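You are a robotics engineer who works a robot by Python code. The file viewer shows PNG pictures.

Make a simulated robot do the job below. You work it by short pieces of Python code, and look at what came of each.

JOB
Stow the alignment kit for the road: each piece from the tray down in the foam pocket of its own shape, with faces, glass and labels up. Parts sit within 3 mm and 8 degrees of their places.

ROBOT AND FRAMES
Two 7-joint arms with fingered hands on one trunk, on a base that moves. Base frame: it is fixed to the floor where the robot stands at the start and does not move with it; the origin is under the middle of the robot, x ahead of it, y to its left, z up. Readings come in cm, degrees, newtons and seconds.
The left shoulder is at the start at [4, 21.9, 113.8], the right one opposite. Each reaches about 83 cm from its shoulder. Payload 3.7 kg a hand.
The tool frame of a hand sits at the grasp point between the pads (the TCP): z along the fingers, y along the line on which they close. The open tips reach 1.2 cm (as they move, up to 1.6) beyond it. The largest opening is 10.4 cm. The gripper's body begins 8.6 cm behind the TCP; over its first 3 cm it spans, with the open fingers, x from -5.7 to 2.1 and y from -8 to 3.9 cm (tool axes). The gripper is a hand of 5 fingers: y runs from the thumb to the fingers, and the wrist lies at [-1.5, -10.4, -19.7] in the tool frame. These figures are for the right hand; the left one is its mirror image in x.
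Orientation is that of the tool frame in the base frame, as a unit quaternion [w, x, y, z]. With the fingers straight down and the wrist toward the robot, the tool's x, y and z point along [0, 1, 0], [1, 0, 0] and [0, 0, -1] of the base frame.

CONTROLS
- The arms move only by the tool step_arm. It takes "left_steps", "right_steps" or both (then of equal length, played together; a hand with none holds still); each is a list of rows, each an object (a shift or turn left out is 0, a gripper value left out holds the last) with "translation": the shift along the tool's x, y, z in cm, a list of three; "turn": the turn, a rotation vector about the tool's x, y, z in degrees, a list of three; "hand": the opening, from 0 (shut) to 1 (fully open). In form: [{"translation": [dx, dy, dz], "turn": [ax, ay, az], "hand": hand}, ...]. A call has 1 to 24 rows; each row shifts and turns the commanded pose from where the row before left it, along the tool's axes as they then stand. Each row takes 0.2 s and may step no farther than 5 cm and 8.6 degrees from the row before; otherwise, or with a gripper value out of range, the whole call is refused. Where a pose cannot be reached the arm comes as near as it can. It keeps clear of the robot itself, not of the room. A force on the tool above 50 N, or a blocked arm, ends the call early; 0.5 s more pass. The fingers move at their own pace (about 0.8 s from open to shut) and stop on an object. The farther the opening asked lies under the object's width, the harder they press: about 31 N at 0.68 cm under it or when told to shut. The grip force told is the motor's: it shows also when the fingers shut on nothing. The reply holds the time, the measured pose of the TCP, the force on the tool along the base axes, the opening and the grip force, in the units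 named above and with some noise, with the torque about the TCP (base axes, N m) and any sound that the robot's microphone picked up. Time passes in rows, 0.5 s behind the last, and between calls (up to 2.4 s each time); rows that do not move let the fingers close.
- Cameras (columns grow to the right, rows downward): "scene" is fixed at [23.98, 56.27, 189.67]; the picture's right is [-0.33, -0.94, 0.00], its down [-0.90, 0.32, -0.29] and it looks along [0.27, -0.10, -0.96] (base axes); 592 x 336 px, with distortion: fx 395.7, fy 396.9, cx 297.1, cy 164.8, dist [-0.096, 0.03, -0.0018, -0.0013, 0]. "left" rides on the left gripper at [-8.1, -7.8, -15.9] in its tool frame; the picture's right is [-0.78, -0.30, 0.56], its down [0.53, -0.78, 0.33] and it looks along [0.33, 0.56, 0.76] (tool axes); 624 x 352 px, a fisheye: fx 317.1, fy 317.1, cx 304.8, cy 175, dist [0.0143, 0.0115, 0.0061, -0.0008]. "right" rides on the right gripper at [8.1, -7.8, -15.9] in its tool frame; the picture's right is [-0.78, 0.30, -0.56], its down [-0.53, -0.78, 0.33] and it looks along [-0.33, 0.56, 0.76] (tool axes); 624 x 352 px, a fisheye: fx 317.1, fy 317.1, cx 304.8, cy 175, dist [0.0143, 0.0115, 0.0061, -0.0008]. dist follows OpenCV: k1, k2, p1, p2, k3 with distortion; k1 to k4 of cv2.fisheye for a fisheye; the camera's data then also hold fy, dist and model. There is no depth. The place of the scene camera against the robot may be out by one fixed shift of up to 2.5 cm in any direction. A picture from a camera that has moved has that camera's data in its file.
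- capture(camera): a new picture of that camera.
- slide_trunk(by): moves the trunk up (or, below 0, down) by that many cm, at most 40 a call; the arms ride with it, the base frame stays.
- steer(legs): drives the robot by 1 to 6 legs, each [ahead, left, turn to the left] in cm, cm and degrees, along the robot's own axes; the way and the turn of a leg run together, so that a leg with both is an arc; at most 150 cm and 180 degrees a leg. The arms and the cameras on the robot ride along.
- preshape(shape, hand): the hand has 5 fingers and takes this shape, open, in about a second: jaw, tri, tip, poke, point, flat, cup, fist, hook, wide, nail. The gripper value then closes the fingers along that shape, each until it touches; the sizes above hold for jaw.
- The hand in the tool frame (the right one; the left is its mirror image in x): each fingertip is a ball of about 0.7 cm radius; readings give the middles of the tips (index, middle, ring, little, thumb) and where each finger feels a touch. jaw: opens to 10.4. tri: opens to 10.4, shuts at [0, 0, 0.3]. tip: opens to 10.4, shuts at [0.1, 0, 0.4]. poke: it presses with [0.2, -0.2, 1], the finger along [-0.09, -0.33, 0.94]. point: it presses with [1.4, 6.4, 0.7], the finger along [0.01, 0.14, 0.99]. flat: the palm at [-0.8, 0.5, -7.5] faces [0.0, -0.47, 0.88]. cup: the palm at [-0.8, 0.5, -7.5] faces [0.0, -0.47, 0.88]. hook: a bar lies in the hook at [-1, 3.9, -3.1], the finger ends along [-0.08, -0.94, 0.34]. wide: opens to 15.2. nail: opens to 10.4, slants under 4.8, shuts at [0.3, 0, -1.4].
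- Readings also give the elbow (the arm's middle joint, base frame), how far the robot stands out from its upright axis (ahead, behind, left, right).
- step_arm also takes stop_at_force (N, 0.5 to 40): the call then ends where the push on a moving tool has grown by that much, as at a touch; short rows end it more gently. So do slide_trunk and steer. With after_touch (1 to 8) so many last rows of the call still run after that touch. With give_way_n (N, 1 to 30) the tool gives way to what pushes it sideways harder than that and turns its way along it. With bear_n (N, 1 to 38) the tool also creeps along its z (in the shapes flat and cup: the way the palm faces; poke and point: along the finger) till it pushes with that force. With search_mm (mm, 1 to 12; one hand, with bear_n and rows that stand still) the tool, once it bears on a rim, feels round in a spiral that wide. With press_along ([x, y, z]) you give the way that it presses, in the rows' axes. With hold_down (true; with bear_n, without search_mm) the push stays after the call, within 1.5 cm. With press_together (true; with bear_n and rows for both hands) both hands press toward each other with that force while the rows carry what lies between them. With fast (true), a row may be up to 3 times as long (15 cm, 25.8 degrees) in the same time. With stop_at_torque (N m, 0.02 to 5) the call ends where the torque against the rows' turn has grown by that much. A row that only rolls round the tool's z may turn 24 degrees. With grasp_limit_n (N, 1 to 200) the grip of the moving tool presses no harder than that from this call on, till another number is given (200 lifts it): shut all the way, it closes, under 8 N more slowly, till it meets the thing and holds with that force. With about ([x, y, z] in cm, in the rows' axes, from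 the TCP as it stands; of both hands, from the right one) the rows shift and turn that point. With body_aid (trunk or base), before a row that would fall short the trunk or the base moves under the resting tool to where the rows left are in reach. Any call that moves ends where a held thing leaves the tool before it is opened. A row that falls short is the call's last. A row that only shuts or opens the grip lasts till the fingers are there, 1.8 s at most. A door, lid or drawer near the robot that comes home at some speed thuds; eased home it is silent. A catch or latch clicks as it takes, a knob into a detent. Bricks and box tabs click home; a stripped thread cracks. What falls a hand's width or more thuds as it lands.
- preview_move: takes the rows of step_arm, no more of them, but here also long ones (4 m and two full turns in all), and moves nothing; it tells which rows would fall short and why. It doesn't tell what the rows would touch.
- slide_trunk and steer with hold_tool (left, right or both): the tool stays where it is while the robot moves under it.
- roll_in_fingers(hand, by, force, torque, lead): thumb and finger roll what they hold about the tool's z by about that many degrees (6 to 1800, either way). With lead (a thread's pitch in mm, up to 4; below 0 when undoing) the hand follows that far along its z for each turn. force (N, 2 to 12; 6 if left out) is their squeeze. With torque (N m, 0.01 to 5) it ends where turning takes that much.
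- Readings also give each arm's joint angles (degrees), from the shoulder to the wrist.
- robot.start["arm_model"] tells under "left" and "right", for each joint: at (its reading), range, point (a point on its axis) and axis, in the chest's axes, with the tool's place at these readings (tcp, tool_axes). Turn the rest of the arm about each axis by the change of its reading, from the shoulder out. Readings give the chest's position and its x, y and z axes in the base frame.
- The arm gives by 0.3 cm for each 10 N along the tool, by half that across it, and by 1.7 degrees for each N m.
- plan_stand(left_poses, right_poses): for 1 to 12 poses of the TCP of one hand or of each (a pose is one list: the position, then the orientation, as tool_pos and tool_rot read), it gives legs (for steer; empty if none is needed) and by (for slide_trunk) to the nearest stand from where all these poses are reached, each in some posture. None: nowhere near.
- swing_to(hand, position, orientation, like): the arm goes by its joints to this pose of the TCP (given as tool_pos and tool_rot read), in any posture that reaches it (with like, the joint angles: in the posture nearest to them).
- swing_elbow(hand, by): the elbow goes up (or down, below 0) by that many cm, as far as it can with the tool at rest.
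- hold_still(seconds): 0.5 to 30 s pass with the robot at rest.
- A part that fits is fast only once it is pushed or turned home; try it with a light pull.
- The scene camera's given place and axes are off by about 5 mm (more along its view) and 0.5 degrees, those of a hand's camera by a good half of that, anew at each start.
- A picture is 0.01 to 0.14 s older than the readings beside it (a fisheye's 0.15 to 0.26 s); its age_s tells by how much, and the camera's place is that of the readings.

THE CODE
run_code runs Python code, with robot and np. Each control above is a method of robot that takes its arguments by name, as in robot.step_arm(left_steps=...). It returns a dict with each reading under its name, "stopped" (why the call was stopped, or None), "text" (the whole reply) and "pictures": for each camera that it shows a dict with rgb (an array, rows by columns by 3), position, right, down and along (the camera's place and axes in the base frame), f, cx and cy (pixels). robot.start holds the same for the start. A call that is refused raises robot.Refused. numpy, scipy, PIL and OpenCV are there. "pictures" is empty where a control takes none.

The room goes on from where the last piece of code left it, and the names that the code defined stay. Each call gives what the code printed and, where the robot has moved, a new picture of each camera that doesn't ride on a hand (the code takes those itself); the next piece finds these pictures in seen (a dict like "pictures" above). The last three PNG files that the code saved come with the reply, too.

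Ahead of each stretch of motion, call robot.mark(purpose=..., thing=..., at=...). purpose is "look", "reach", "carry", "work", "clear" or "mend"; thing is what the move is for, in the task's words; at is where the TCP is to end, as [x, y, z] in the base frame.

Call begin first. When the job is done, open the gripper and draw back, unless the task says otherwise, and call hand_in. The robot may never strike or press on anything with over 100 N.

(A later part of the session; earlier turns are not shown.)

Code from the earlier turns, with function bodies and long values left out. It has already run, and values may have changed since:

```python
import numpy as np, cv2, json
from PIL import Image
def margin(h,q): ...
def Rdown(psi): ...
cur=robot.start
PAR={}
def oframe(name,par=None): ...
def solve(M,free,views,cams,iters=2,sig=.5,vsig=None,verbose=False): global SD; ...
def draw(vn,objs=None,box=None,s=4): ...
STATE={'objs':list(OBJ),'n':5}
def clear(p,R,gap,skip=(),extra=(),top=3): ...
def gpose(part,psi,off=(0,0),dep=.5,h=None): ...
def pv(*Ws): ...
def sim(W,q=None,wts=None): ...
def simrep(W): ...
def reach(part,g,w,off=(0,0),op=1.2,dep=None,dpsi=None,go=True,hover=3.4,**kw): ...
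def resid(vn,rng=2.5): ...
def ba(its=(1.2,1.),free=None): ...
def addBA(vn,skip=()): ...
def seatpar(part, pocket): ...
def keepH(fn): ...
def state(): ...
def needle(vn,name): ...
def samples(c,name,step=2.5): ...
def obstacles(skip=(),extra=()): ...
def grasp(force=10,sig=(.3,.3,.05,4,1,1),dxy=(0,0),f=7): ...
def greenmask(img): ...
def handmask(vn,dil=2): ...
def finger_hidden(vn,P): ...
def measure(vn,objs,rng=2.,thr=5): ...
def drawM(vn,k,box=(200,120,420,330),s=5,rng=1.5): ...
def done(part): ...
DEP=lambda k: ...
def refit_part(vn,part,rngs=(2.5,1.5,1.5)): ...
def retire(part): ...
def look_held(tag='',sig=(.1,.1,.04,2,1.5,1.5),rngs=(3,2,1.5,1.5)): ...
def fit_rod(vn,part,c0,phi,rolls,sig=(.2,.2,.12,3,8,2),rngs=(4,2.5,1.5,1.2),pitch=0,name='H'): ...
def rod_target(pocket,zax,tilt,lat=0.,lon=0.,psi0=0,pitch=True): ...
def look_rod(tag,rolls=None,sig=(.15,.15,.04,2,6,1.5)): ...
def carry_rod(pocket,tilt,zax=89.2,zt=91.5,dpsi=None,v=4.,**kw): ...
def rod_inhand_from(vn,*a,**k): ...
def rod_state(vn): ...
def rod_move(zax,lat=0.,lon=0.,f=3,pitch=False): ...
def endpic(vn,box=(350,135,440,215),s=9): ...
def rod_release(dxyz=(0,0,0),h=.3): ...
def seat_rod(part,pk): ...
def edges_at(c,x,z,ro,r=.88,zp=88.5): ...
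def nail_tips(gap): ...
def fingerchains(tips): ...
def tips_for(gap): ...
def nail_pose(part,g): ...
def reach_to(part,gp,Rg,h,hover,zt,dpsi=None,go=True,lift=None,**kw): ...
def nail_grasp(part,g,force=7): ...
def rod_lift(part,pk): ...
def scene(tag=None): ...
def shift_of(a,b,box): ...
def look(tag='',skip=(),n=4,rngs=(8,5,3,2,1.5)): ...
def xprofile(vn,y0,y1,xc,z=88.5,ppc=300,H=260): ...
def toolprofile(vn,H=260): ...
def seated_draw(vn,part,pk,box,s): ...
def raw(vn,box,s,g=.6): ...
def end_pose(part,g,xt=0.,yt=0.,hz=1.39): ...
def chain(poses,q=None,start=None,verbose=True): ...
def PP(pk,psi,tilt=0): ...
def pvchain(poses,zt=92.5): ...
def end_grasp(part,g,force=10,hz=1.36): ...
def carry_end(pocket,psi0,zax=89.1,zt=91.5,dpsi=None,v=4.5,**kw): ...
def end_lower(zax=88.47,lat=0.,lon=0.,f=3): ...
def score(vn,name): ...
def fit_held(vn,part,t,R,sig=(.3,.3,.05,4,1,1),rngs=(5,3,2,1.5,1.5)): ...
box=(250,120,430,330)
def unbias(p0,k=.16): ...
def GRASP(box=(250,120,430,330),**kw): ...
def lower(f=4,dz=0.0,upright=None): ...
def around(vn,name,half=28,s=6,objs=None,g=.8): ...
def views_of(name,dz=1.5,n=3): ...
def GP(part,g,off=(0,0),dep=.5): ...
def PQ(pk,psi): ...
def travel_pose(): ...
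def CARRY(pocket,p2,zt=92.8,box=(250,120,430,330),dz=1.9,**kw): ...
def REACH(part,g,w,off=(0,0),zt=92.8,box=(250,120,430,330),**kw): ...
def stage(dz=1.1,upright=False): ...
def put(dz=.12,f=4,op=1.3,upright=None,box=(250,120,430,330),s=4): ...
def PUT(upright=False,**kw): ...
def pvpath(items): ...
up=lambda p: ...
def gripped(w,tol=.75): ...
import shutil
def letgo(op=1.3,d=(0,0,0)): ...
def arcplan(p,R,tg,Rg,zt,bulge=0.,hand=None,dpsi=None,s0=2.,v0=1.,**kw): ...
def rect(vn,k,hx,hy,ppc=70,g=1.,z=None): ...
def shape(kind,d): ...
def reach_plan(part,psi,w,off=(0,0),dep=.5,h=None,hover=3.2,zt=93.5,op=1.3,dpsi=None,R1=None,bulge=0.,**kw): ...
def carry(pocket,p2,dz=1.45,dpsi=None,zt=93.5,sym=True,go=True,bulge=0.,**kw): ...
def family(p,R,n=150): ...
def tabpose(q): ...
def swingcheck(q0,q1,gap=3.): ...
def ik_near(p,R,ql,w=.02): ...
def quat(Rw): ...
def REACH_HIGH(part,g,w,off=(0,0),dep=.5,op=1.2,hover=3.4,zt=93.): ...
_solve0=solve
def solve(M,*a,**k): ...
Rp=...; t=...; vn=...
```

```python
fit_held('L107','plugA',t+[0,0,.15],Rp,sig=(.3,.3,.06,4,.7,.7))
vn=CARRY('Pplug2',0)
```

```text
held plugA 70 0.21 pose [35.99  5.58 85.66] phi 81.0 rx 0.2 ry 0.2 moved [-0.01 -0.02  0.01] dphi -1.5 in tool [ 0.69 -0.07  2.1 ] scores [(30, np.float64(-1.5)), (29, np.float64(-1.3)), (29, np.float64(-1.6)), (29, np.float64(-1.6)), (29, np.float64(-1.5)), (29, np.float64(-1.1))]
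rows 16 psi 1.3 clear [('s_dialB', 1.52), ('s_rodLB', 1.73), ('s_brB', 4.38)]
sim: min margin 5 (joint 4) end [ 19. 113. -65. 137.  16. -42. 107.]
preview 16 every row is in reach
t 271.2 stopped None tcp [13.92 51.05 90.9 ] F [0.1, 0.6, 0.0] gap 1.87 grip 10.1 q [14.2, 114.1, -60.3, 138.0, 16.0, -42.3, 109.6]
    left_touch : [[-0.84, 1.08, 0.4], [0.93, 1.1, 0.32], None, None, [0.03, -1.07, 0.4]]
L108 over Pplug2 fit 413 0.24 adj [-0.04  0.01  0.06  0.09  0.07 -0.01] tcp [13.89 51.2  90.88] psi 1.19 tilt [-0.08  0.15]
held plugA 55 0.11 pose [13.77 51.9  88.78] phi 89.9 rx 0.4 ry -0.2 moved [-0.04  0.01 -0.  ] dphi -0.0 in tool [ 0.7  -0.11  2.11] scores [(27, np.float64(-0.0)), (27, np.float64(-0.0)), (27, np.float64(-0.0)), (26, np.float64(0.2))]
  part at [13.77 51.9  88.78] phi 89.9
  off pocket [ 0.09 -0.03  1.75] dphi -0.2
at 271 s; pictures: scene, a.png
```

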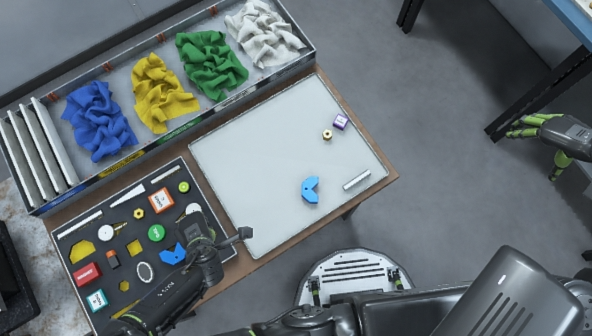

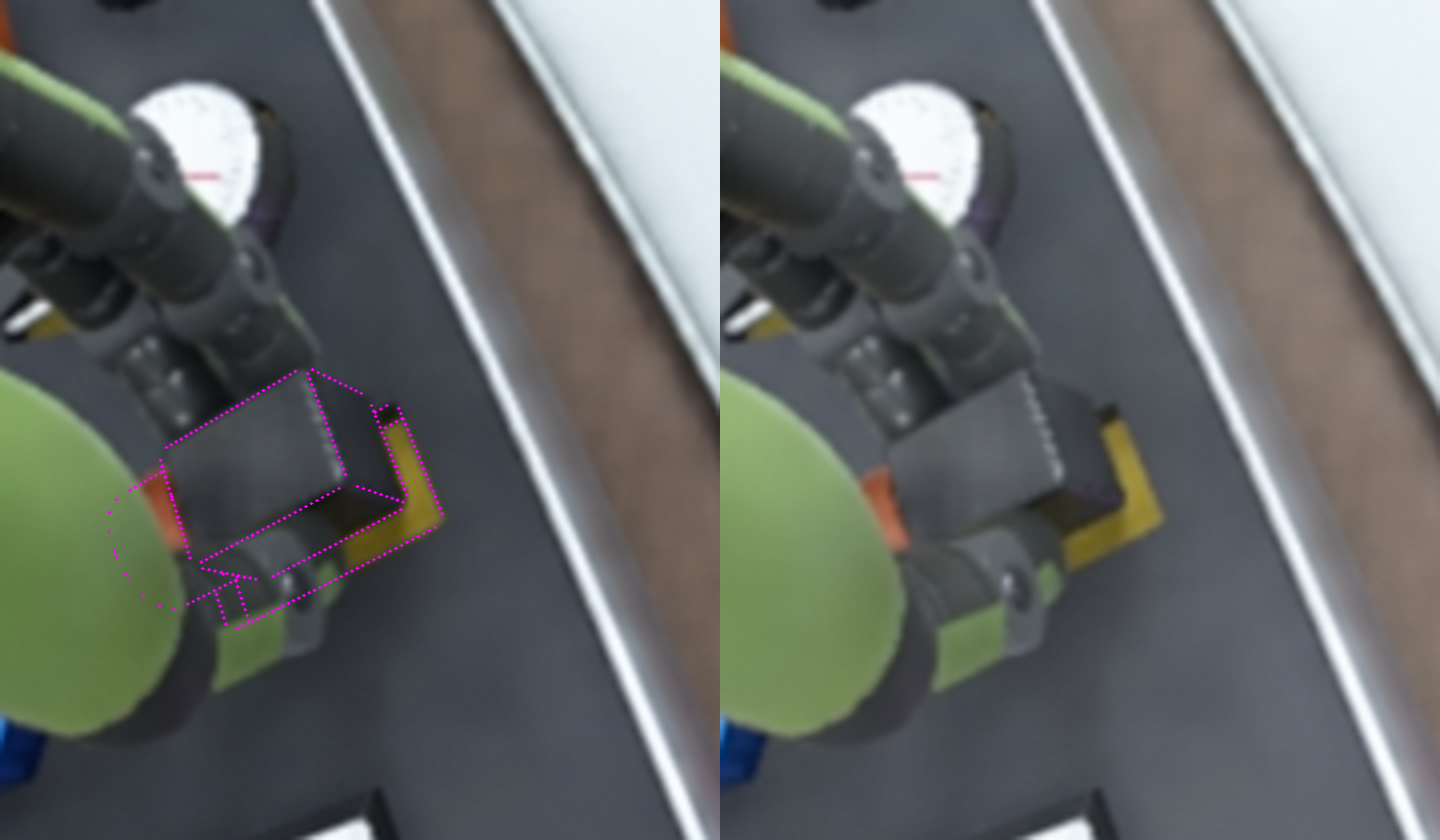

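```python
vn=PUT(op=1.2)
```

```text
stage shift [-0.14  0.15 -0.65] turn [-0.16 -0.08  0.16]
t 272.0 stopped None tcp [13.83 51.36 90.31] F [0.2, -0.2, -0.5] gap 1.87 grip 9.6 q [14.4, 113.2, -61.8, 137.4, 14.2, -42.3, 110.4]
    left_touch : [[-0.76, 1.12, 0.34], [0.8, 1.12, 0.29], None, None, [0.03, -1.03, 0.29]]
L109 just over Pplug2 fit 450 0.24 adj [-0.09 -0.09  0.01  0.1  -0.01  0.12] tcp [13.75 51.45 90.36] psi 1.26 tilt [-0.07  0.14]
held plugA 59 0.15 pose [13.62 52.15 88.25] phi 90.0 rx 0.5 ry -0.3 moved [-0.  0. -0.] dphi 0.0 in tool [ 0.7  -0.11  2.11] scores [(27, np.float64(0.0)), (27, np.float64(0.3)), (27, np.float64(0.1)), (27, np.float64(0.1))]
  part at [13.62 52.15 88.24] phi 90.0
  off pocket [-0.06  0.22  1.22] dphi -0.1
shift [ 0.06 -0.22 -1.1 ] turn [-0.15 -0.07  0.06] to z 89.25, left over floor 0.12
t 273.6 stopped None tcp [13.81 51.01 89.26] F [-0.2, 1.5, -0.7] gap 1.87 grip 9.8 q [14.5, 110.8, -63.0, 136.7, 11.7, -43.6, 111.3]
    left_touch : [[-0.83, 1.07, 0.47], [0.92, 1.07, 0.27], None, None, [-0.04, -1.16, 0.31]]
L110 down in Pplug2 fit 470 0.26 adj [ 0.05 -0.05  0.14  0.04  0.06 -0.04] tcp [13.78 51.15 89.33] psi 1.22 tilt [ 0.33 -0.2 ]
held plugA 42 0.18 pose [13.65 51.86 87.22] phi 90.4 rx 0.2 ry -0.3 moved [-0.02  0.02  0.  ] dphi 0.5 in tool [ 0.72 -0.13  2.11] scores [(18, np.float64(0.5)), (18, np.float64(0.5)), (18, np.float64(0.5)), (18, np.float64(0.4))]
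  part at [13.65 51.86 87.22] phi 90.4
  off pocket [-0.03 -0.07  0.2 ] dphi 0.4
t 275.1 stopped None tcp [13.82 50.99 89.3 ] F [0.5, 0.0, 0.3] gap 3.33 grip 0.1 q [14.5, 110.8, -62.9, 136.7, 11.8, -43.6, 111.3]
    left_mean force : [0.19, 0.2, -0.18]
    right_mean force : [-0.01, 0.08, -0.04]
tips [[-0.84, 2.31, 0.35], [0.85, 2.27, 0.32], [2.53, -0.7, -5.67], [3.75, -0.83, -6.25], [-0.05, -2.43, 0.35]]
L111 seated plugA fit 454 0.26 adj [ 0.05 -0.06  0.06  0.04  0.09 -0.03] tcp [13.78 51.12 89.29] psi 1.22 tilt [ 0.33 -0.17]
SEAT plugA 60 0.16 offset [ 0.04  0.   -0.01] dphi -0.1 rx -0.3 ry -1.2 sd [0.09 0.09 0.12 0.94 1.47 1.21]
at 275 s; pictures: scene, a.png
```

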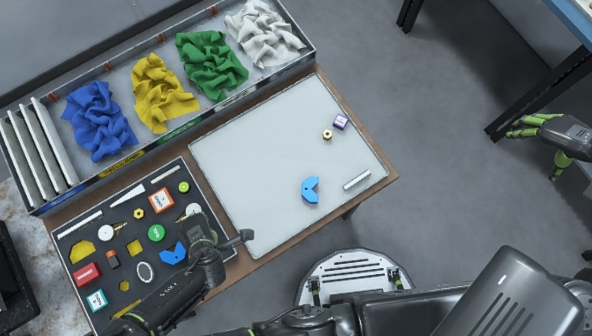

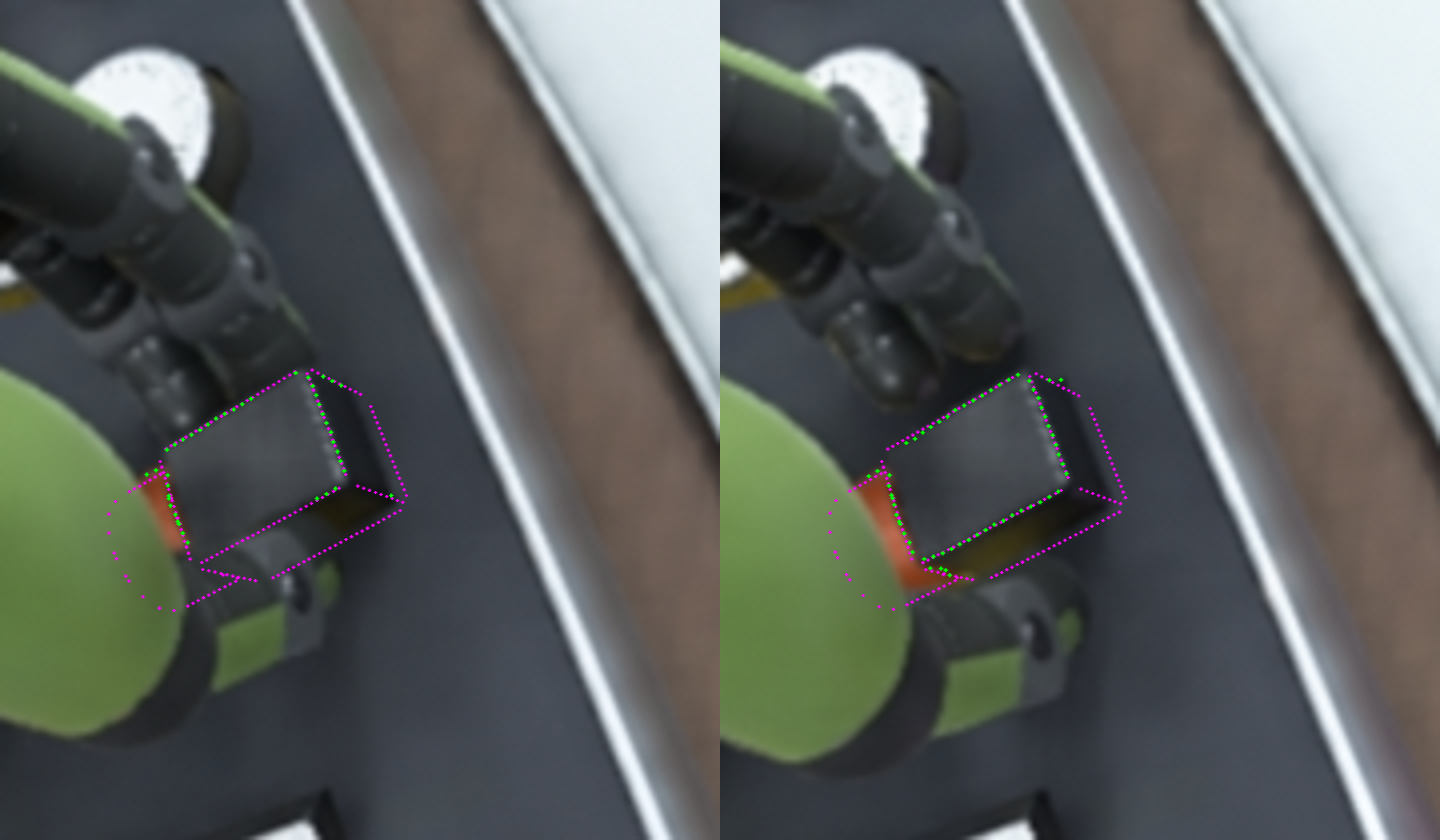

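```python
done('plugA'); travel_pose(); p,R=STATE['pose']
def trial(name,gp,Rg,b1,pk,ps,b2,zt=92.3):
    W=arcplan(p,R,gp,Rg,zt,b1); W2=arcplan(gp,Rg,PQ(pk,ps)[1],Rdown(ps),92.8,b2); print(name,len(W),len(W2)); pv(W); Q=simrep(W); pv(W[1::2]+[W[-1]],W2[1::2]+[W2[-1]]); Q2=sim(W2,Q[-1]); print('   carry margin %.0f'%margin('left',Q2).min(),np.round(Q2[-1]),'min|q6| %.0f'%np.abs(np.r_[Q[:,5],Q2[:,5]]).min())
_,gp,Rg,_=GP('brA',180,(-.75,0))
for b1,b2 in((4,3),(7,5)): trial('V56 %d'%b1,gp,Rg,b1,'Pbr1',0,b2)
_,gp,Rg,_=GP('brA',168,(-.75,0)); trial('V44',gp,Rg,4,'Pbr1',0,3)
_,gp,Rg,_=GP('brA',131,(0,1.75)); trial('arm7',gp,Rg,3,'Pbr1',-49,0)
_,gp,Rg,_=GP('brA',90,(1.1,0)); trial('wide',gp,Rg,0,'Pbr1',-90,0)
```

```text
V56 4 12 18
preview 12 every row is in reach
sim: min margin 0 (joint 6) end [  75.   30. -101.  115.   64. -115.  169.]
preview 17 every row is in reach
   carry margin 0 [  89.   99. -120.   55.  134.  -33.  -39.] min|q6| 33
V56 7 12 18
preview 12 every row is in reach
sim: min margin 0 (joint 6) end [  75.   30. -101.  115.   63. -115.  169.]
preview 17 every row is in reach
   carry margin 0 [  90.   99. -120.   55.  133.  -33.  -39.] min|q6| 33
V44 11 18
preview 11 every row is in reach
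sim: min margin 0 (joint 6) end [  71.   33.  -98.  119.   53. -115.  157.]
preview 16 every row is in reach
   carry margin 0 [  86.   99. -118.   55.  135.  -33.  -40.] min|q6| 33
arm7 11 18
preview 11 every row is in reach
sim: min margin 0 (joint 6) end [  29.   33.  -55.  128.    6. -115.   87.]
preview 16 left hand would fall short: row 14, 15, 16 (row 14: the arm is stretched; short by 3.1 cm and 2.0 degrees; no clear posture reaches the last pose from here; it does with the base 7.1 cm ahead and 7.1 to the left; it does with the tool turned by [30.0, 5.0, 0.0] degrees about the base axes; with body_aid the robot looks for a place from which the rows are in reach)
   carry margin 0 [ 43.  58. -27.   2. -82. 115.  81.] min|q6| 6
wide 11 18
preview 11 left hand would fall short: row 4, 5 (row 4: joint 4 at its end (1 is at the shoulder); short by 4.6 cm and 6.0 degrees; another posture of the arm reaches the last pose; with body_aid the robot looks for a place from which the rows are in reach)
sim: min margin 0 (joint 4) end [ 24.  49. -51. 135.  19. -84.  57.]
preview 16 left hand would fall short: row 2, 3, 4, 13, 14, 15, 16 (row 2: joint 4 at its end (1 is at the shoulder); short by 4.4 cm and 5.0 degrees; no clear posture reaches the last pose from here; it does with the base 14.1 cm ahead and 14.1 to the left; with body_aid the robot looks for a place from which the rows are in reach)
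   carry margin 3 [  59.   80.   -9.   22.  120.  -95. -115.] min|q6| 15
at 275 s; pictures: scene
```

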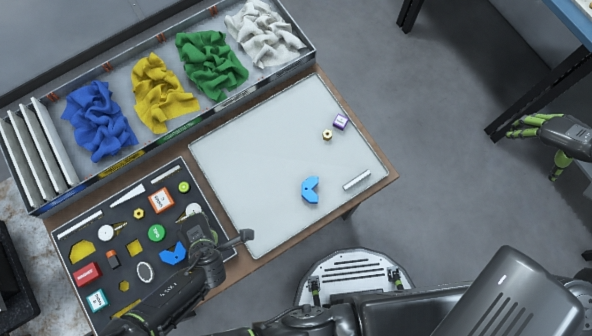

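```python
vn=REACH('brA',174,2.85,(-.75,0),op=1.4,bulge=4,zt=92.4,box=(240,110,440,340))
```

```text
rows 11 psi 50.2 clear [('rodSA', 5.22), ('rim', 5.22), ('bin', 9)]
sim: min margin 0 (joint 6) end [  76.   31. -103.  117.   61. -114.  165.]
preview 12 every row is in reach
t 278.8 stopped None tcp [10.38 23.83 90.93] F [0.6, -0.3, 0.6] gap 4.24 grip 0.0 q [84.6, 30.9, -106.2, 120.1, 68.5, -112.0, 167.3]
L112 over brA fit 890 0.41 adj [-0.14 -0.06  0.2  -0.05  0.01  0.03] tcp [10.15 23.8  90.92] psi 50.09 tilt [-0.38 -0.16]
refit brA 148 0.3 [-0.01  0.07 -0.34]
tips [[-0.78, 2.81, 0.4], [0.87, 2.84, 0.39], [2.59, -0.71, -5.58], [3.58, -0.78, -6.16], [0.09, -2.94, 0.3]]
at 279 s; pictures: scene, a.png
```

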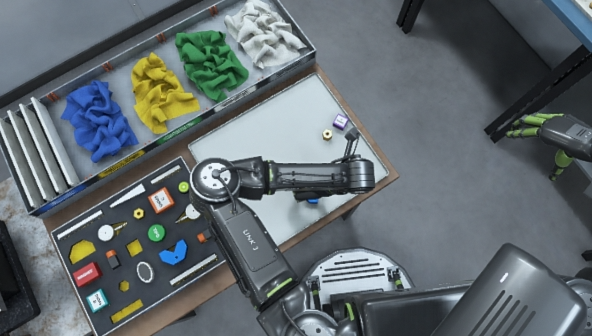

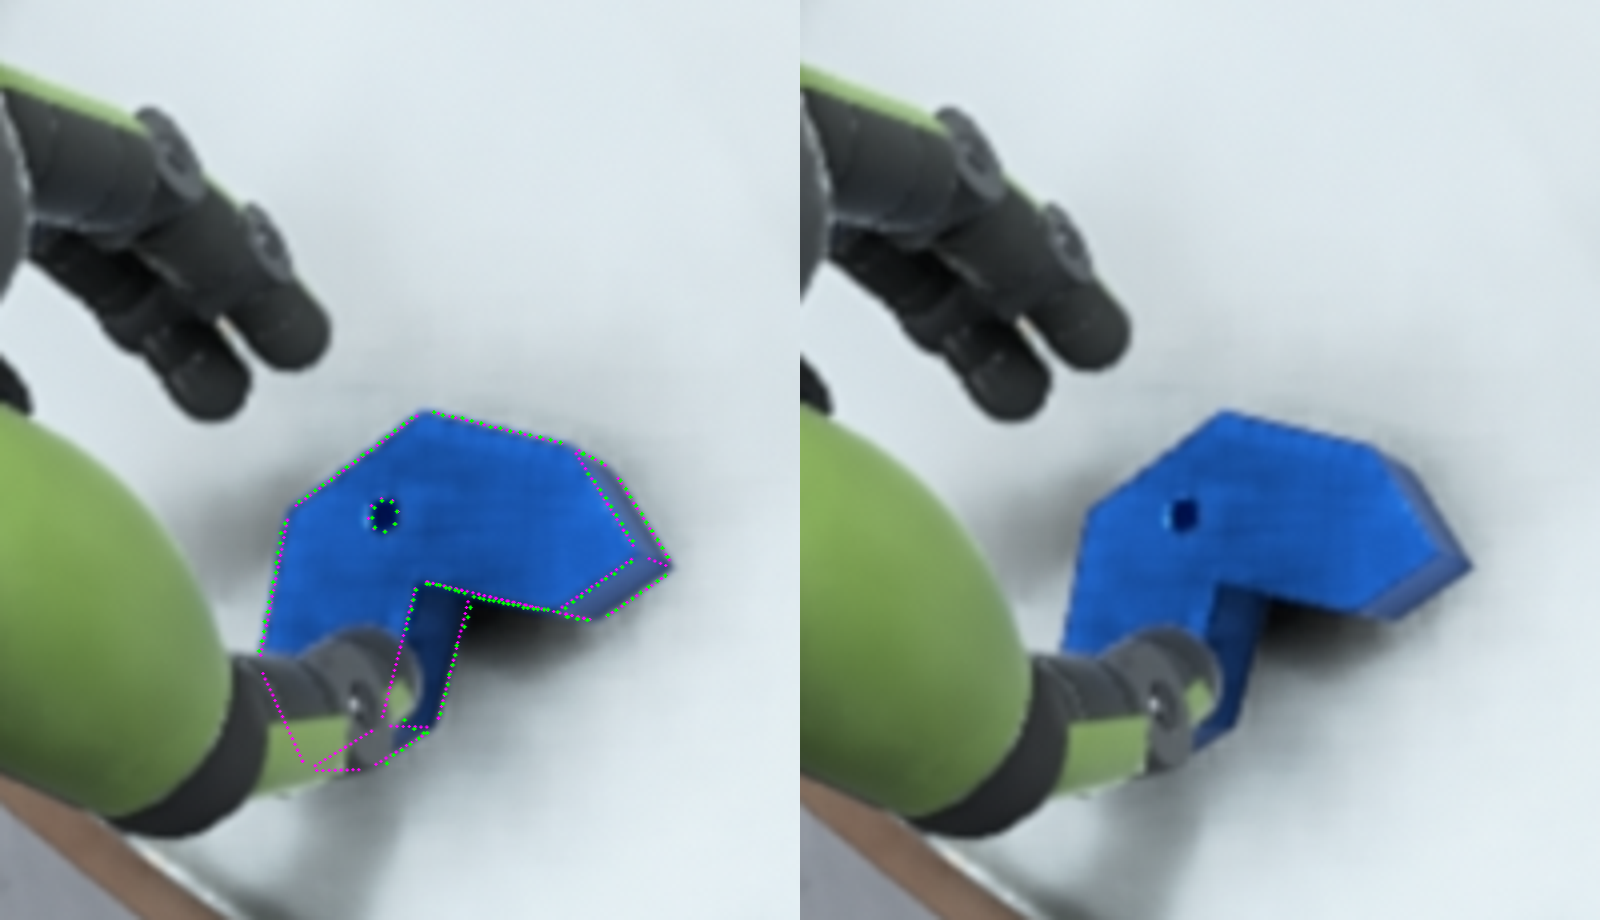

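```python
gp,Rg=gpose('brA',PAR['brA.phi']+174,(-.75,0),.5); t,Rp,_=oframe('brA'); th=(gp+Rg@[0,-2.4,0]-t)@Rp; dx=-th[1]/(Rg[:,0]@Rp[:,1]); print(th,dx)
bx=(240,110,440,340); vn=GRASP(dxy=(dx,0),f=5,box=bx,sig=(.3,.3,.05,6,1,1)); gripped(2.85)
```

```text
[ 1.64 -0.25  2.06] -0.25225016463762334
correction [ 0.26 -0.3  -3.36] -0.3 to [10.42 23.62 87.56]
t 281.8 stopped None tcp [10.67 23.3  87.47] F [0.8, -0.1, -0.1] gap 2.54 grip 7.3 q [84.0, 28.3, -112.3, 116.1, 65.8, -106.5, 168.4]
    left_mean force : [0.16, 0.17, -0.17]
    left_touch : [[-0.87, 1.54, 0.31], [0.77, 1.28, 0.32], None, None, [-0.07, -1.78, 0.24]]
    right_mean force : [0.0, 0.32, 0.07]
tips [[-0.85, 2.03, 0.4], [0.81, 1.87, 0.34], [2.47, -0.78, -5.76], [3.63, -0.79, -6.37], [0.06, -2.17, 0.27]]
L113 gripped brA fit 871 0.43 adj [-0.02  0.21  0.1  -0.04  0.11 -0.05] tcp [10.54 23.55 87.6 ] psi 50.08 tilt [0.06 0.01]
held brA 102 0.21 pose [ 9.78 22.99 85.51] phi -123.4 rx -0.2 ry 0.5 moved [-0.03 -0.17  0.  ] dphi 0.7 in tool [ 0.23 -0.92  2.09] scores [(51, np.float64(0.7)), (51, np.float64(0.8)), (51, np.float64(0.8)), (51, np.float64(1.0)), (50, np.float64(0.4)), (32, np.float64(2.7))]
grip ok
at 282 s; pictures: scene, a.png
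```

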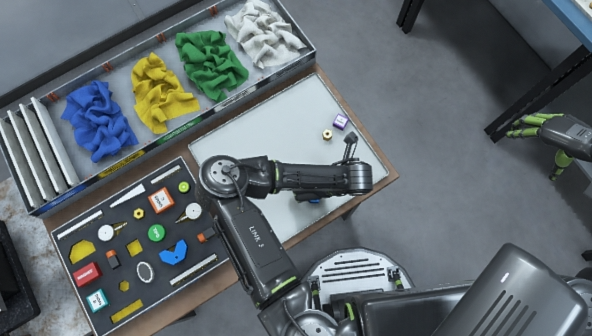

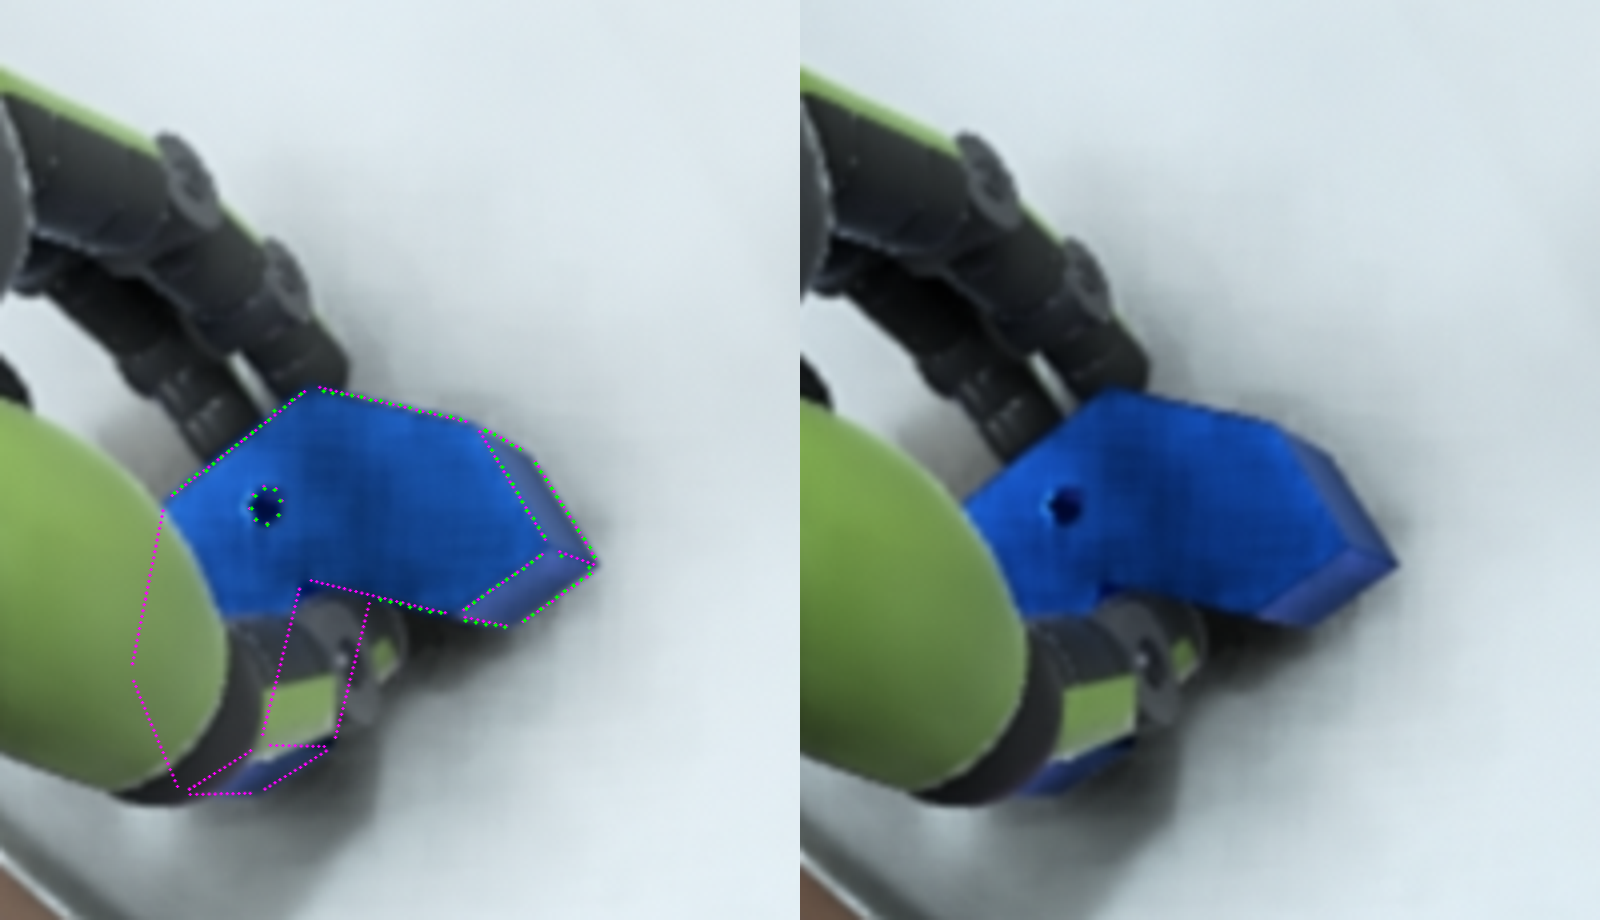

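```python
vn=CARRY('Pbr1',0,bulge=3,zt=93.,box=bx); print(cur['left_fingertips'])
```

```text
rows 18 psi -6.5 clear [('s_rodLA', 0.55), ('s_magnet', 1.46), ('s_dialA', 4.83)]
sim: min margin 4 (joint 7) end [  99.   97. -125.   49.  136.  -41.  -49.]
preview 18 every row is in reach
t 286.7 stopped None tcp [28.8  81.57 91.05] F [0.5, 0.0, -0.7] gap 2.54 grip 9.6 q [117.1, 101.2, -130.7, 52.3, 117.9, -44.8, -40.1]
    left_touch : [[-0.84, 1.52, 0.35], [0.79, 1.25, 0.37], None, None, [0.01, -1.59, 0.25]]
L114 over Pbr1 fit 828 0.26 adj [-0.09  0.15 -0.1  -0.11 -0.35 -0.  ] tcp [28.82 81.81 91.08] psi -6.45 tilt [0.07 0.09]
held brA 98 0.17 pose [27.93 82.08 88.98] phi -180.1 rx 0.4 ry -0.2 moved [-0.01 -0.06 -0.01] dphi -0.1 in tool [ 0.17 -0.92  2.1 ] scores [(46, np.float64(-0.1)), (46, np.float64(-0.1)), (46, np.float64(-0.1)), (46, np.float64(-0.1))]
  part at [27.93 82.08 88.97] phi 179.9
  off pocket [ 0.1  -0.17  1.95] dphi -0.1
[[-0.85, 2.03, 0.4], [0.88, 1.81, 0.36], [2.54, -0.37, -6.55], [3.73, -0.65, -7.17], [-0.02, -2.02, 0.33]]
at 287 s; pictures: scene, a.png
```

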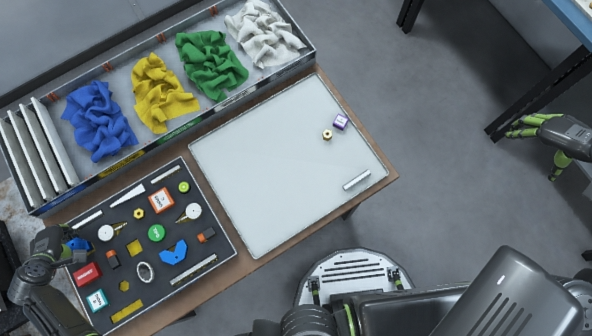

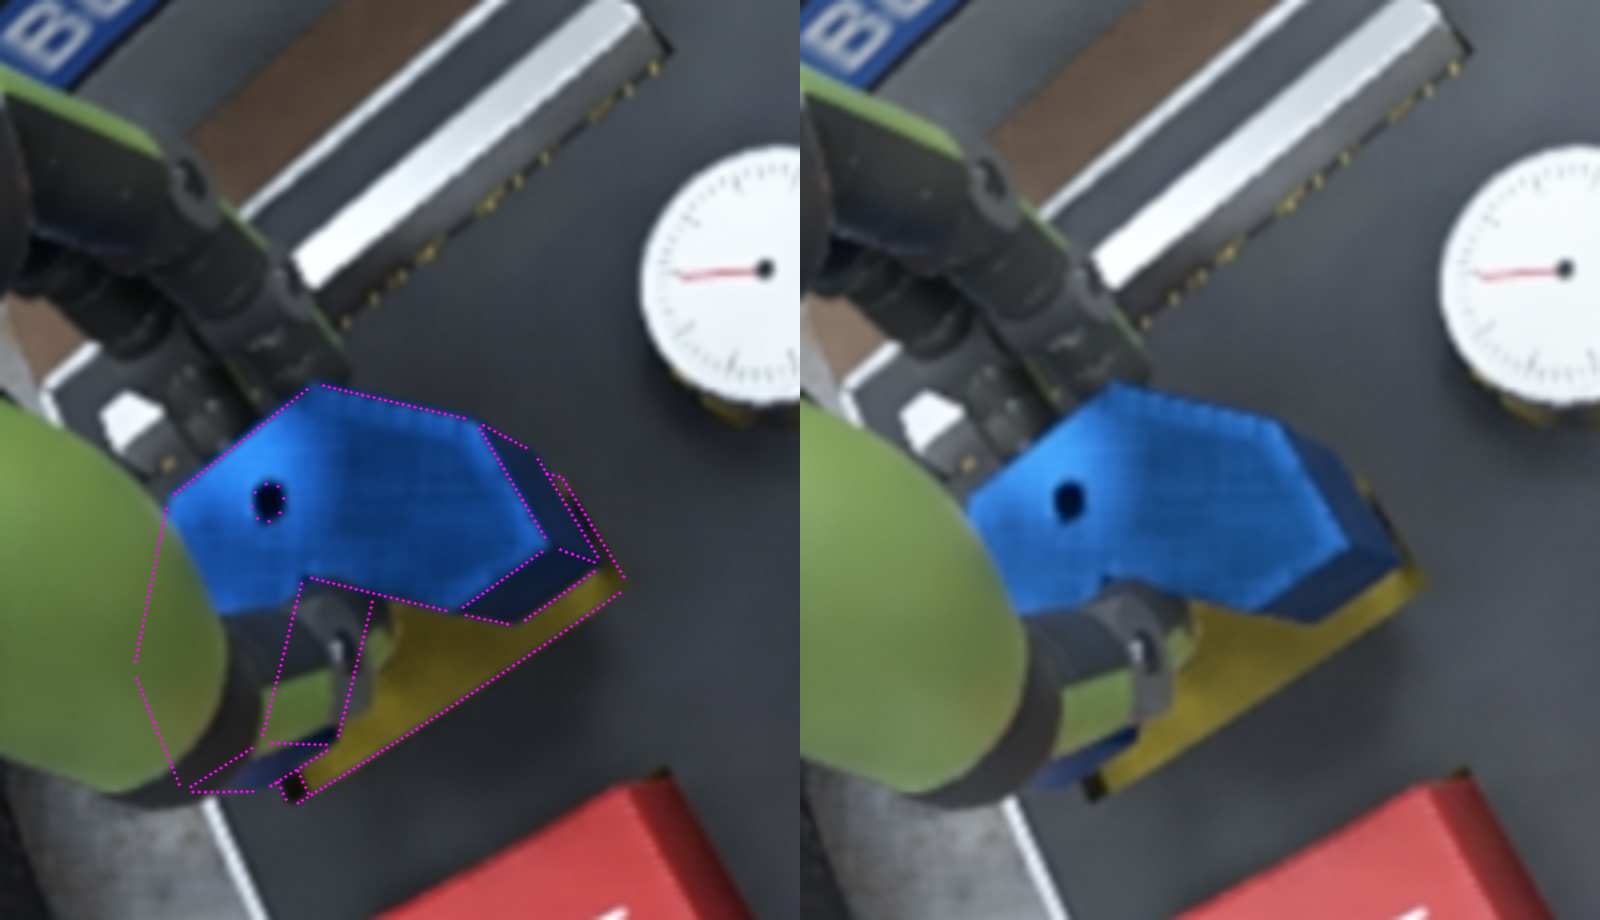

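```python
STATE['pose']=(STATE['hover']-.4*STATE['over'],STATE['pose'][1]); vn=PUT(op=1.1,box=bx)
```

```text
stage shift [-0.08  0.22 -0.85] turn [-0.07  0.1   0.09]
t 287.7 stopped None tcp [28.82 81.97 90.21] F [0.2, -0.6, -1.5] gap 2.54 grip 9.9 q [118.6, 100.5, -134.7, 50.6, 121.5, -43.6, -42.6]
    left_touch : [[-0.94, 1.38, 0.38], [0.75, 1.29, 0.41], None, None, [-0.03, -1.63, 0.27]]
L115 just over Pbr1 fit 785 0.26 adj [-0.15  0.03 -0.01 -0.13 -0.36 -0.08] tcp [28.73 81.95 90.19] psi -6.44 tilt [0.13 0.02]
held brA 96 0.16 pose [27.83 82.21 88.09] phi 179.8 rx 0.6 ry -0.4 moved [-0.   -0.01 -0.01] dphi -0.1 in tool [ 0.16 -0.93  2.1 ] scores [(44, np.float64(-0.1)), (44, np.float64(-0.1)), (44, np.float64(-0.1)), (44, np.float64(-0.1))]
  part at [27.83 82.21 88.08] phi 179.8
  off pocket [ 0.01 -0.03  1.06] dphi -0.1
shift [ 0.    0.04 -0.94] turn [-0.    0.15  0.14] to z 89.24, left over floor 0.12
t 289.2 stopped None tcp [28.88 82.05 89.26] F [-0.5, 0.1, -1.7] gap 2.52 grip 10.1 q [120.4, 99.7, -139.8, 49.4, 125.6, -42.0, -44.9]
    left_touch : [[-0.89, 1.46, 0.35], [0.77, 1.27, 0.34], None, None, [0.08, -1.59, 0.25]]
L116 down in Pbr1 fit 742 0.26 adj [-0.06  0.04 -0.06 -0.11 -0.38 -0.01] tcp [28.75 81.98 89.25] psi -6.42 tilt [0.1  0.05]
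held brA 73 0.17 pose [27.85 82.24 87.14] phi 179.9 rx 0.5 ry -0.6 moved [-0.  0. -0.] dphi 0.0 in tool [ 0.16 -0.93  2.11] scores [(38, np.float64(0.0)), (38, np.float64(0.0)), (38, np.float64(0.0)), (38, np.float64(0.0))]
  part at [27.85 82.24 87.13] phi 179.9
  off pocket [ 0.02 -0.01  0.11] dphi -0.1
t 290.4 stopped None tcp [28.88 82.05 89.27] F [-0.1, 0.4, -0.2] gap 3.94 grip 0.0 q [120.5, 99.6, -140.0, 49.2, 125.8, -42.0, -45.1]
    left_mean force : [-0.14, -0.14, -0.55]
    right_mean force : [0.04, 0.05, 0.0]
tips [[-0.8, 2.72, 0.34], [0.79, 2.75, 0.4], [2.48, -0.8, -5.79], [3.64, -0.77, -6.51], [0.01, -2.88, 0.26]]
L117 seated brA fit 700 0.27 adj [-0.07  0.05 -0.06 -0.09 -0.4  -0.01] tcp [28.75 82.   89.26] psi -6.44 tilt [0.12 0.07]
SEAT brA 86 0.15 offset [ 0.06  0.03 -0.07] dphi -0.3 rx -0.1 ry 1.3 sd [0.07 0.06 0.09 0.42 1.   0.92]
at 290 s; pictures: scene, a.png
```

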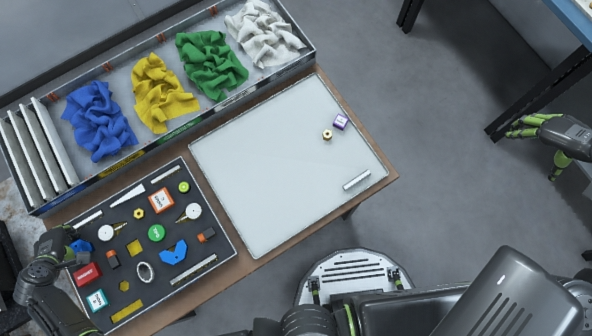

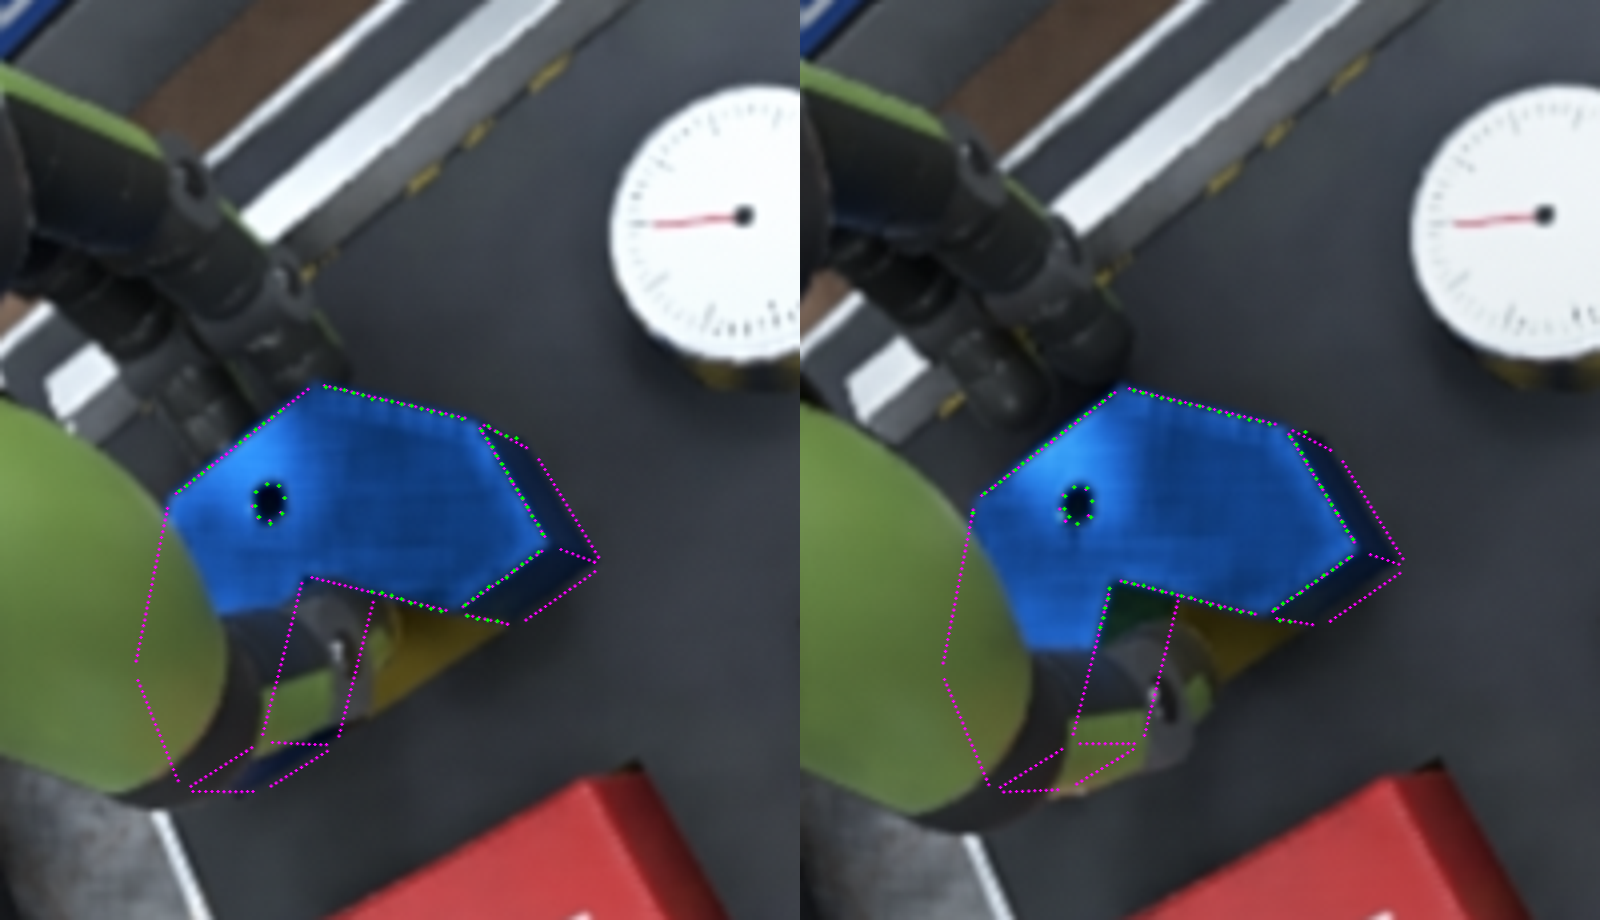

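```python
done('brA'); travel_pose(); p,R=STATE['pose']
for g,ps in((90,-60),(330,-60),(330,-120)):
    _,gp,Rg,_=GP('nutA',g); print(clear(gp,Rg,3.5,['nutA'])); trial('nutA %d'%g,gp,Rg,0,'Phex2',ps,0,zt=92.8)
for g,ps in((-90,-90),(0,-90),(180,-90)):
    _,gp,Rg,_=GP('purple',g); print(clear(gp,Rg,4.4,['purple'])); trial('purple %d'%g,gp,Rg,0,'Ppurple',ps,0,zt=92.8)
```

```text
[('purple', 1.91), ('rim', 6.94), ('bin', 9)]
nutA 90 20 19
preview 20 every row is in reach
sim: min margin 13 (joint 3) end [  96.   17. -125.   96.   57.  -74.  125.]
preview 21 every row is in reach
   carry margin 10 [ 115.  118. -119.   65.  120.  -77.  -91.] min|q6| 45
[('purple', 0.42), ('rim', 4.59), ('bin', 9)]
nutA 330 20 19
preview 20 every row is in reach
sim: min margin 13 (joint 3) end [  91.   31. -120.   74.  140.  -42.  -72.]
preview 21 every row is in reach
   carry margin 20 [ 118.  119. -119.   65.  117.  -79.  -90.] min|q6| 36
[('purple', 0.42), ('rim', 4.59), ('bin', 9)]
nutA 330 20 19
preview 20 every row is in reach
sim: min margin 13 (joint 3) end [  91.   31. -120.   74.  140.  -42.  -72.]
preview 21 every row is in reach
   carry margin 12 [  95.   90. -133.   42.  139.  -98. -152.] min|q6| 36
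[('rim', 0.19), ('nutA', 0.32), ('bin', 9)]
purple -90 21 19
preview 21 every row is in reach
sim: min margin 13 (joint 3) end [  95.   25. -125.   88.   64.  -27.   50.]
preview 21 every row is in reach
   carry margin 7 [ 108.   91. -140.   51.  146.  -81. -119.] min|q6| 26
[('rim', 0.82), ('nutA', 2.66), ('bin', 9)]
purple 0 21 20
preview 21 every row is in reach
sim: min margin 13 (joint 3) end [  93.    1. -124.   71.   74.  -81.  131.]
preview 22 every row is in reach
   carry margin 2 [ 114.   91. -145.   51.  146.  -81. -118.] min|q6| 43
[('rim', 0.37), ('nutA', 3.41), ('bin', 9)]
purple 180 24 19
preview 24 every row is in reach
sim: min margin 10 (joint 5) end [  81.   -0. -123.   17.  154.  -87. -116.]
preview 23 every row is in reach
   carry margin 10 [ 103.   91. -135.   51.  146.  -81. -119.] min|q6| 45
at 290 s; pictures: scene
```

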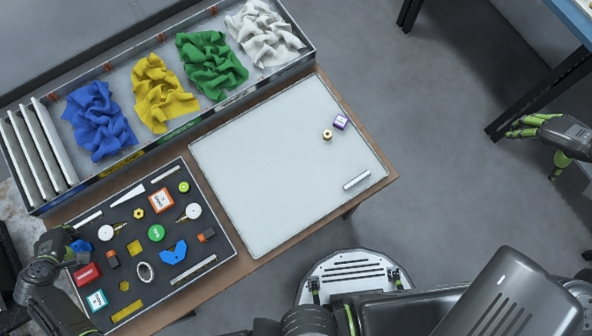

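```python
vn=REACH('nutA',90,2.39,zt=93.)
```

```text
rows 19 psi 6.6 clear [('purple', 1.93), ('rim', 6.94), ('bin', 9)]
sim: min margin 13 (joint 3) end [  96.   17. -125.   96.   57.  -74.  125.]
preview 20 every row is in reach
t 295.2 stopped None tcp [20.56 10.44 91.01] F [0.4, 0.1, -0.1] gap 3.74 grip 0.0 q [90.2, 22.8, -110.1, 98.7, 52.0, -84.9, 116.9]
L118 over nutA fit 230 0.17 adj [-0.24 -0.13 -0.07  0.04 -0.03  0.01] tcp [20.37 10.45 91.05] psi 6.45 tilt [ 0.17 -0.18]
refit nutA 74 0.28 [-0.01 -0.04  0.44]
tips [[-0.89, 2.49, 0.4], [0.91, 2.69, 0.4], [2.38, -0.72, -5.56], [3.68, -0.77, -6.11], [0.03, -2.72, 0.3]]
at 295 s; pictures: scene, a.png
```

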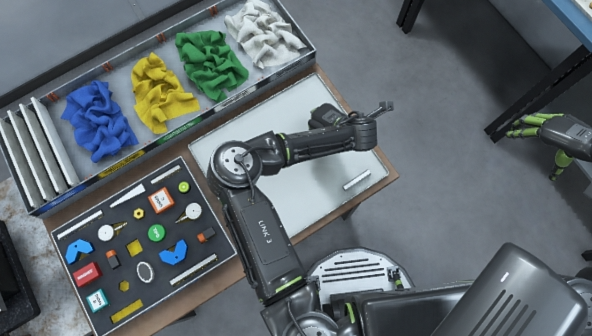

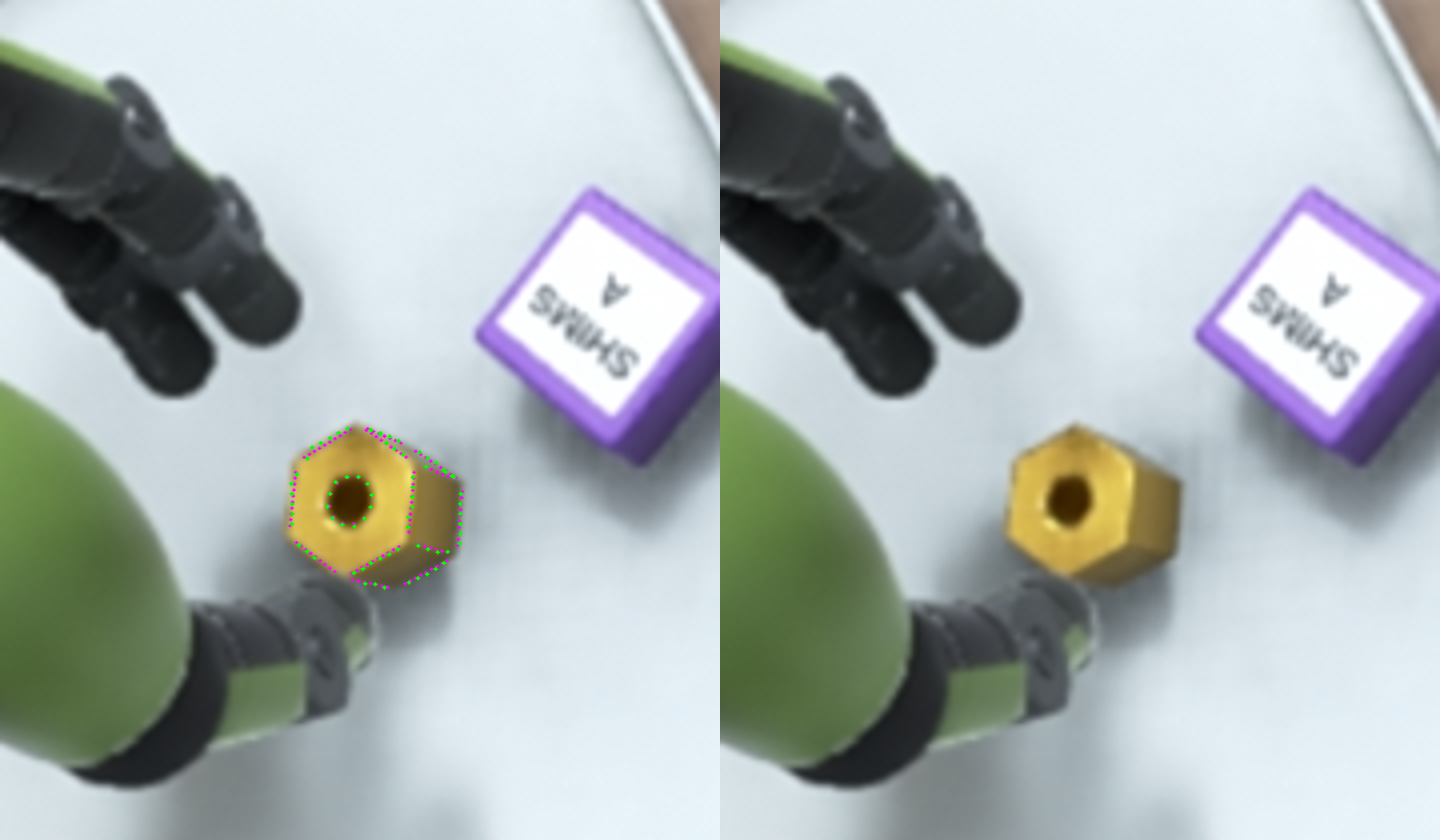

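```python
vn=GRASP(); shutil.copy('a.png','b.png')
if gripped(2.3): vn=CARRY('Phex2',-60)
```

```text
correction [-0.11 -0.07 -3.55] 0.6 to [20.28 10.5  87.5 ]
t 298.7 stopped None tcp [20.5  10.42 87.5 ] F [0.2, 0.1, 0.5] gap 1.91 grip 7.2 q [86.1, 21.4, -111.2, 95.6, 49.3, -83.4, 118.4]
    left_mean force : [-0.05, 0.14, 0.18]
    left_touch : [[-0.91, 1.05, 0.42], [0.46, 1.29, 0.27], None, None, [0.07, -1.21, 0.27]]
    right_mean force : [0.22, 0.3, 0.04]
tips [[-0.91, 1.47, 0.38], [0.93, 1.51, 0.33], [2.56, -0.7, -6.18], [3.63, -0.76, -6.83], [0.13, -1.83, 0.31]]
L119 gripped nutA fit 261 0.21 adj [-0.13  0.16 -0.09  0.04  0.   -0.02] tcp [20.29 10.64 87.59] psi 7.33 tilt [-0.33  0.3 ]
held nutA 58 0.38 pose [20.26 10.48 85.51] phi -88.7 rx -0.4 ry 0.2 moved [-0.02 -0.02  0.01] dphi -5.7 in tool [-0.16 -0.04  2.08] scores [(24, np.float64(-5.7)), (24, np.float64(-5.7)), (24, np.float64(-5.7)), (24, np.float64(-5.7)), (23, np.float64(-5.1)), (21, np.float64(-4.2))]
grip ok
rows 19 psi -53.8 clear [('s_teal', 1.39), ('s_mirror', 1.51), ('s_plugB', 1.73)]
sim: min margin 10 (joint 4) end [  99.  118. -114.   69.  131.  -69.  -89.]
preview 19 every row is in reach
t 303.8 stopped None tcp [13.87 75.95 90.58] F [0.1, -0.5, 0.0] gap 1.83 grip 9.9 q [106.0, 120.0, -114.0, 71.6, 123.4, -70.6, -84.2]
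    left_touch : [[-0.88, 1.13, 0.35], [0.42, 1.1, 0.27], None, None, [-0.08, -1.15, 0.34]]
L120 over Phex2 fit 940 0.33 adj [ 0.13  0.08  0.15 -0.12  0.01 -0.1 ] tcp [13.81 76.1  90.7 ] psi -53.57 tilt [-0.05 -0.33]
held nutA 58 0.3 pose [13.57 76.05 88.62] phi -151.1 rx -0.3 ry -0.5 moved [-0.08  0.03 -0.  ] dphi -1.5 in tool [-0.21 -0.11  2.08] scores [(20, np.float64(-1.5)), (20, np.float64(-1.5)), (20, np.float64(-1.5)), (20, np.float64(-1.5))]
  part at [13.57 76.05 88.63] phi -151.1
  off pocket [-0.13 -0.22  1.61] dphi -1.3
at 304 s; pictures: scene, b.png, a.png
```

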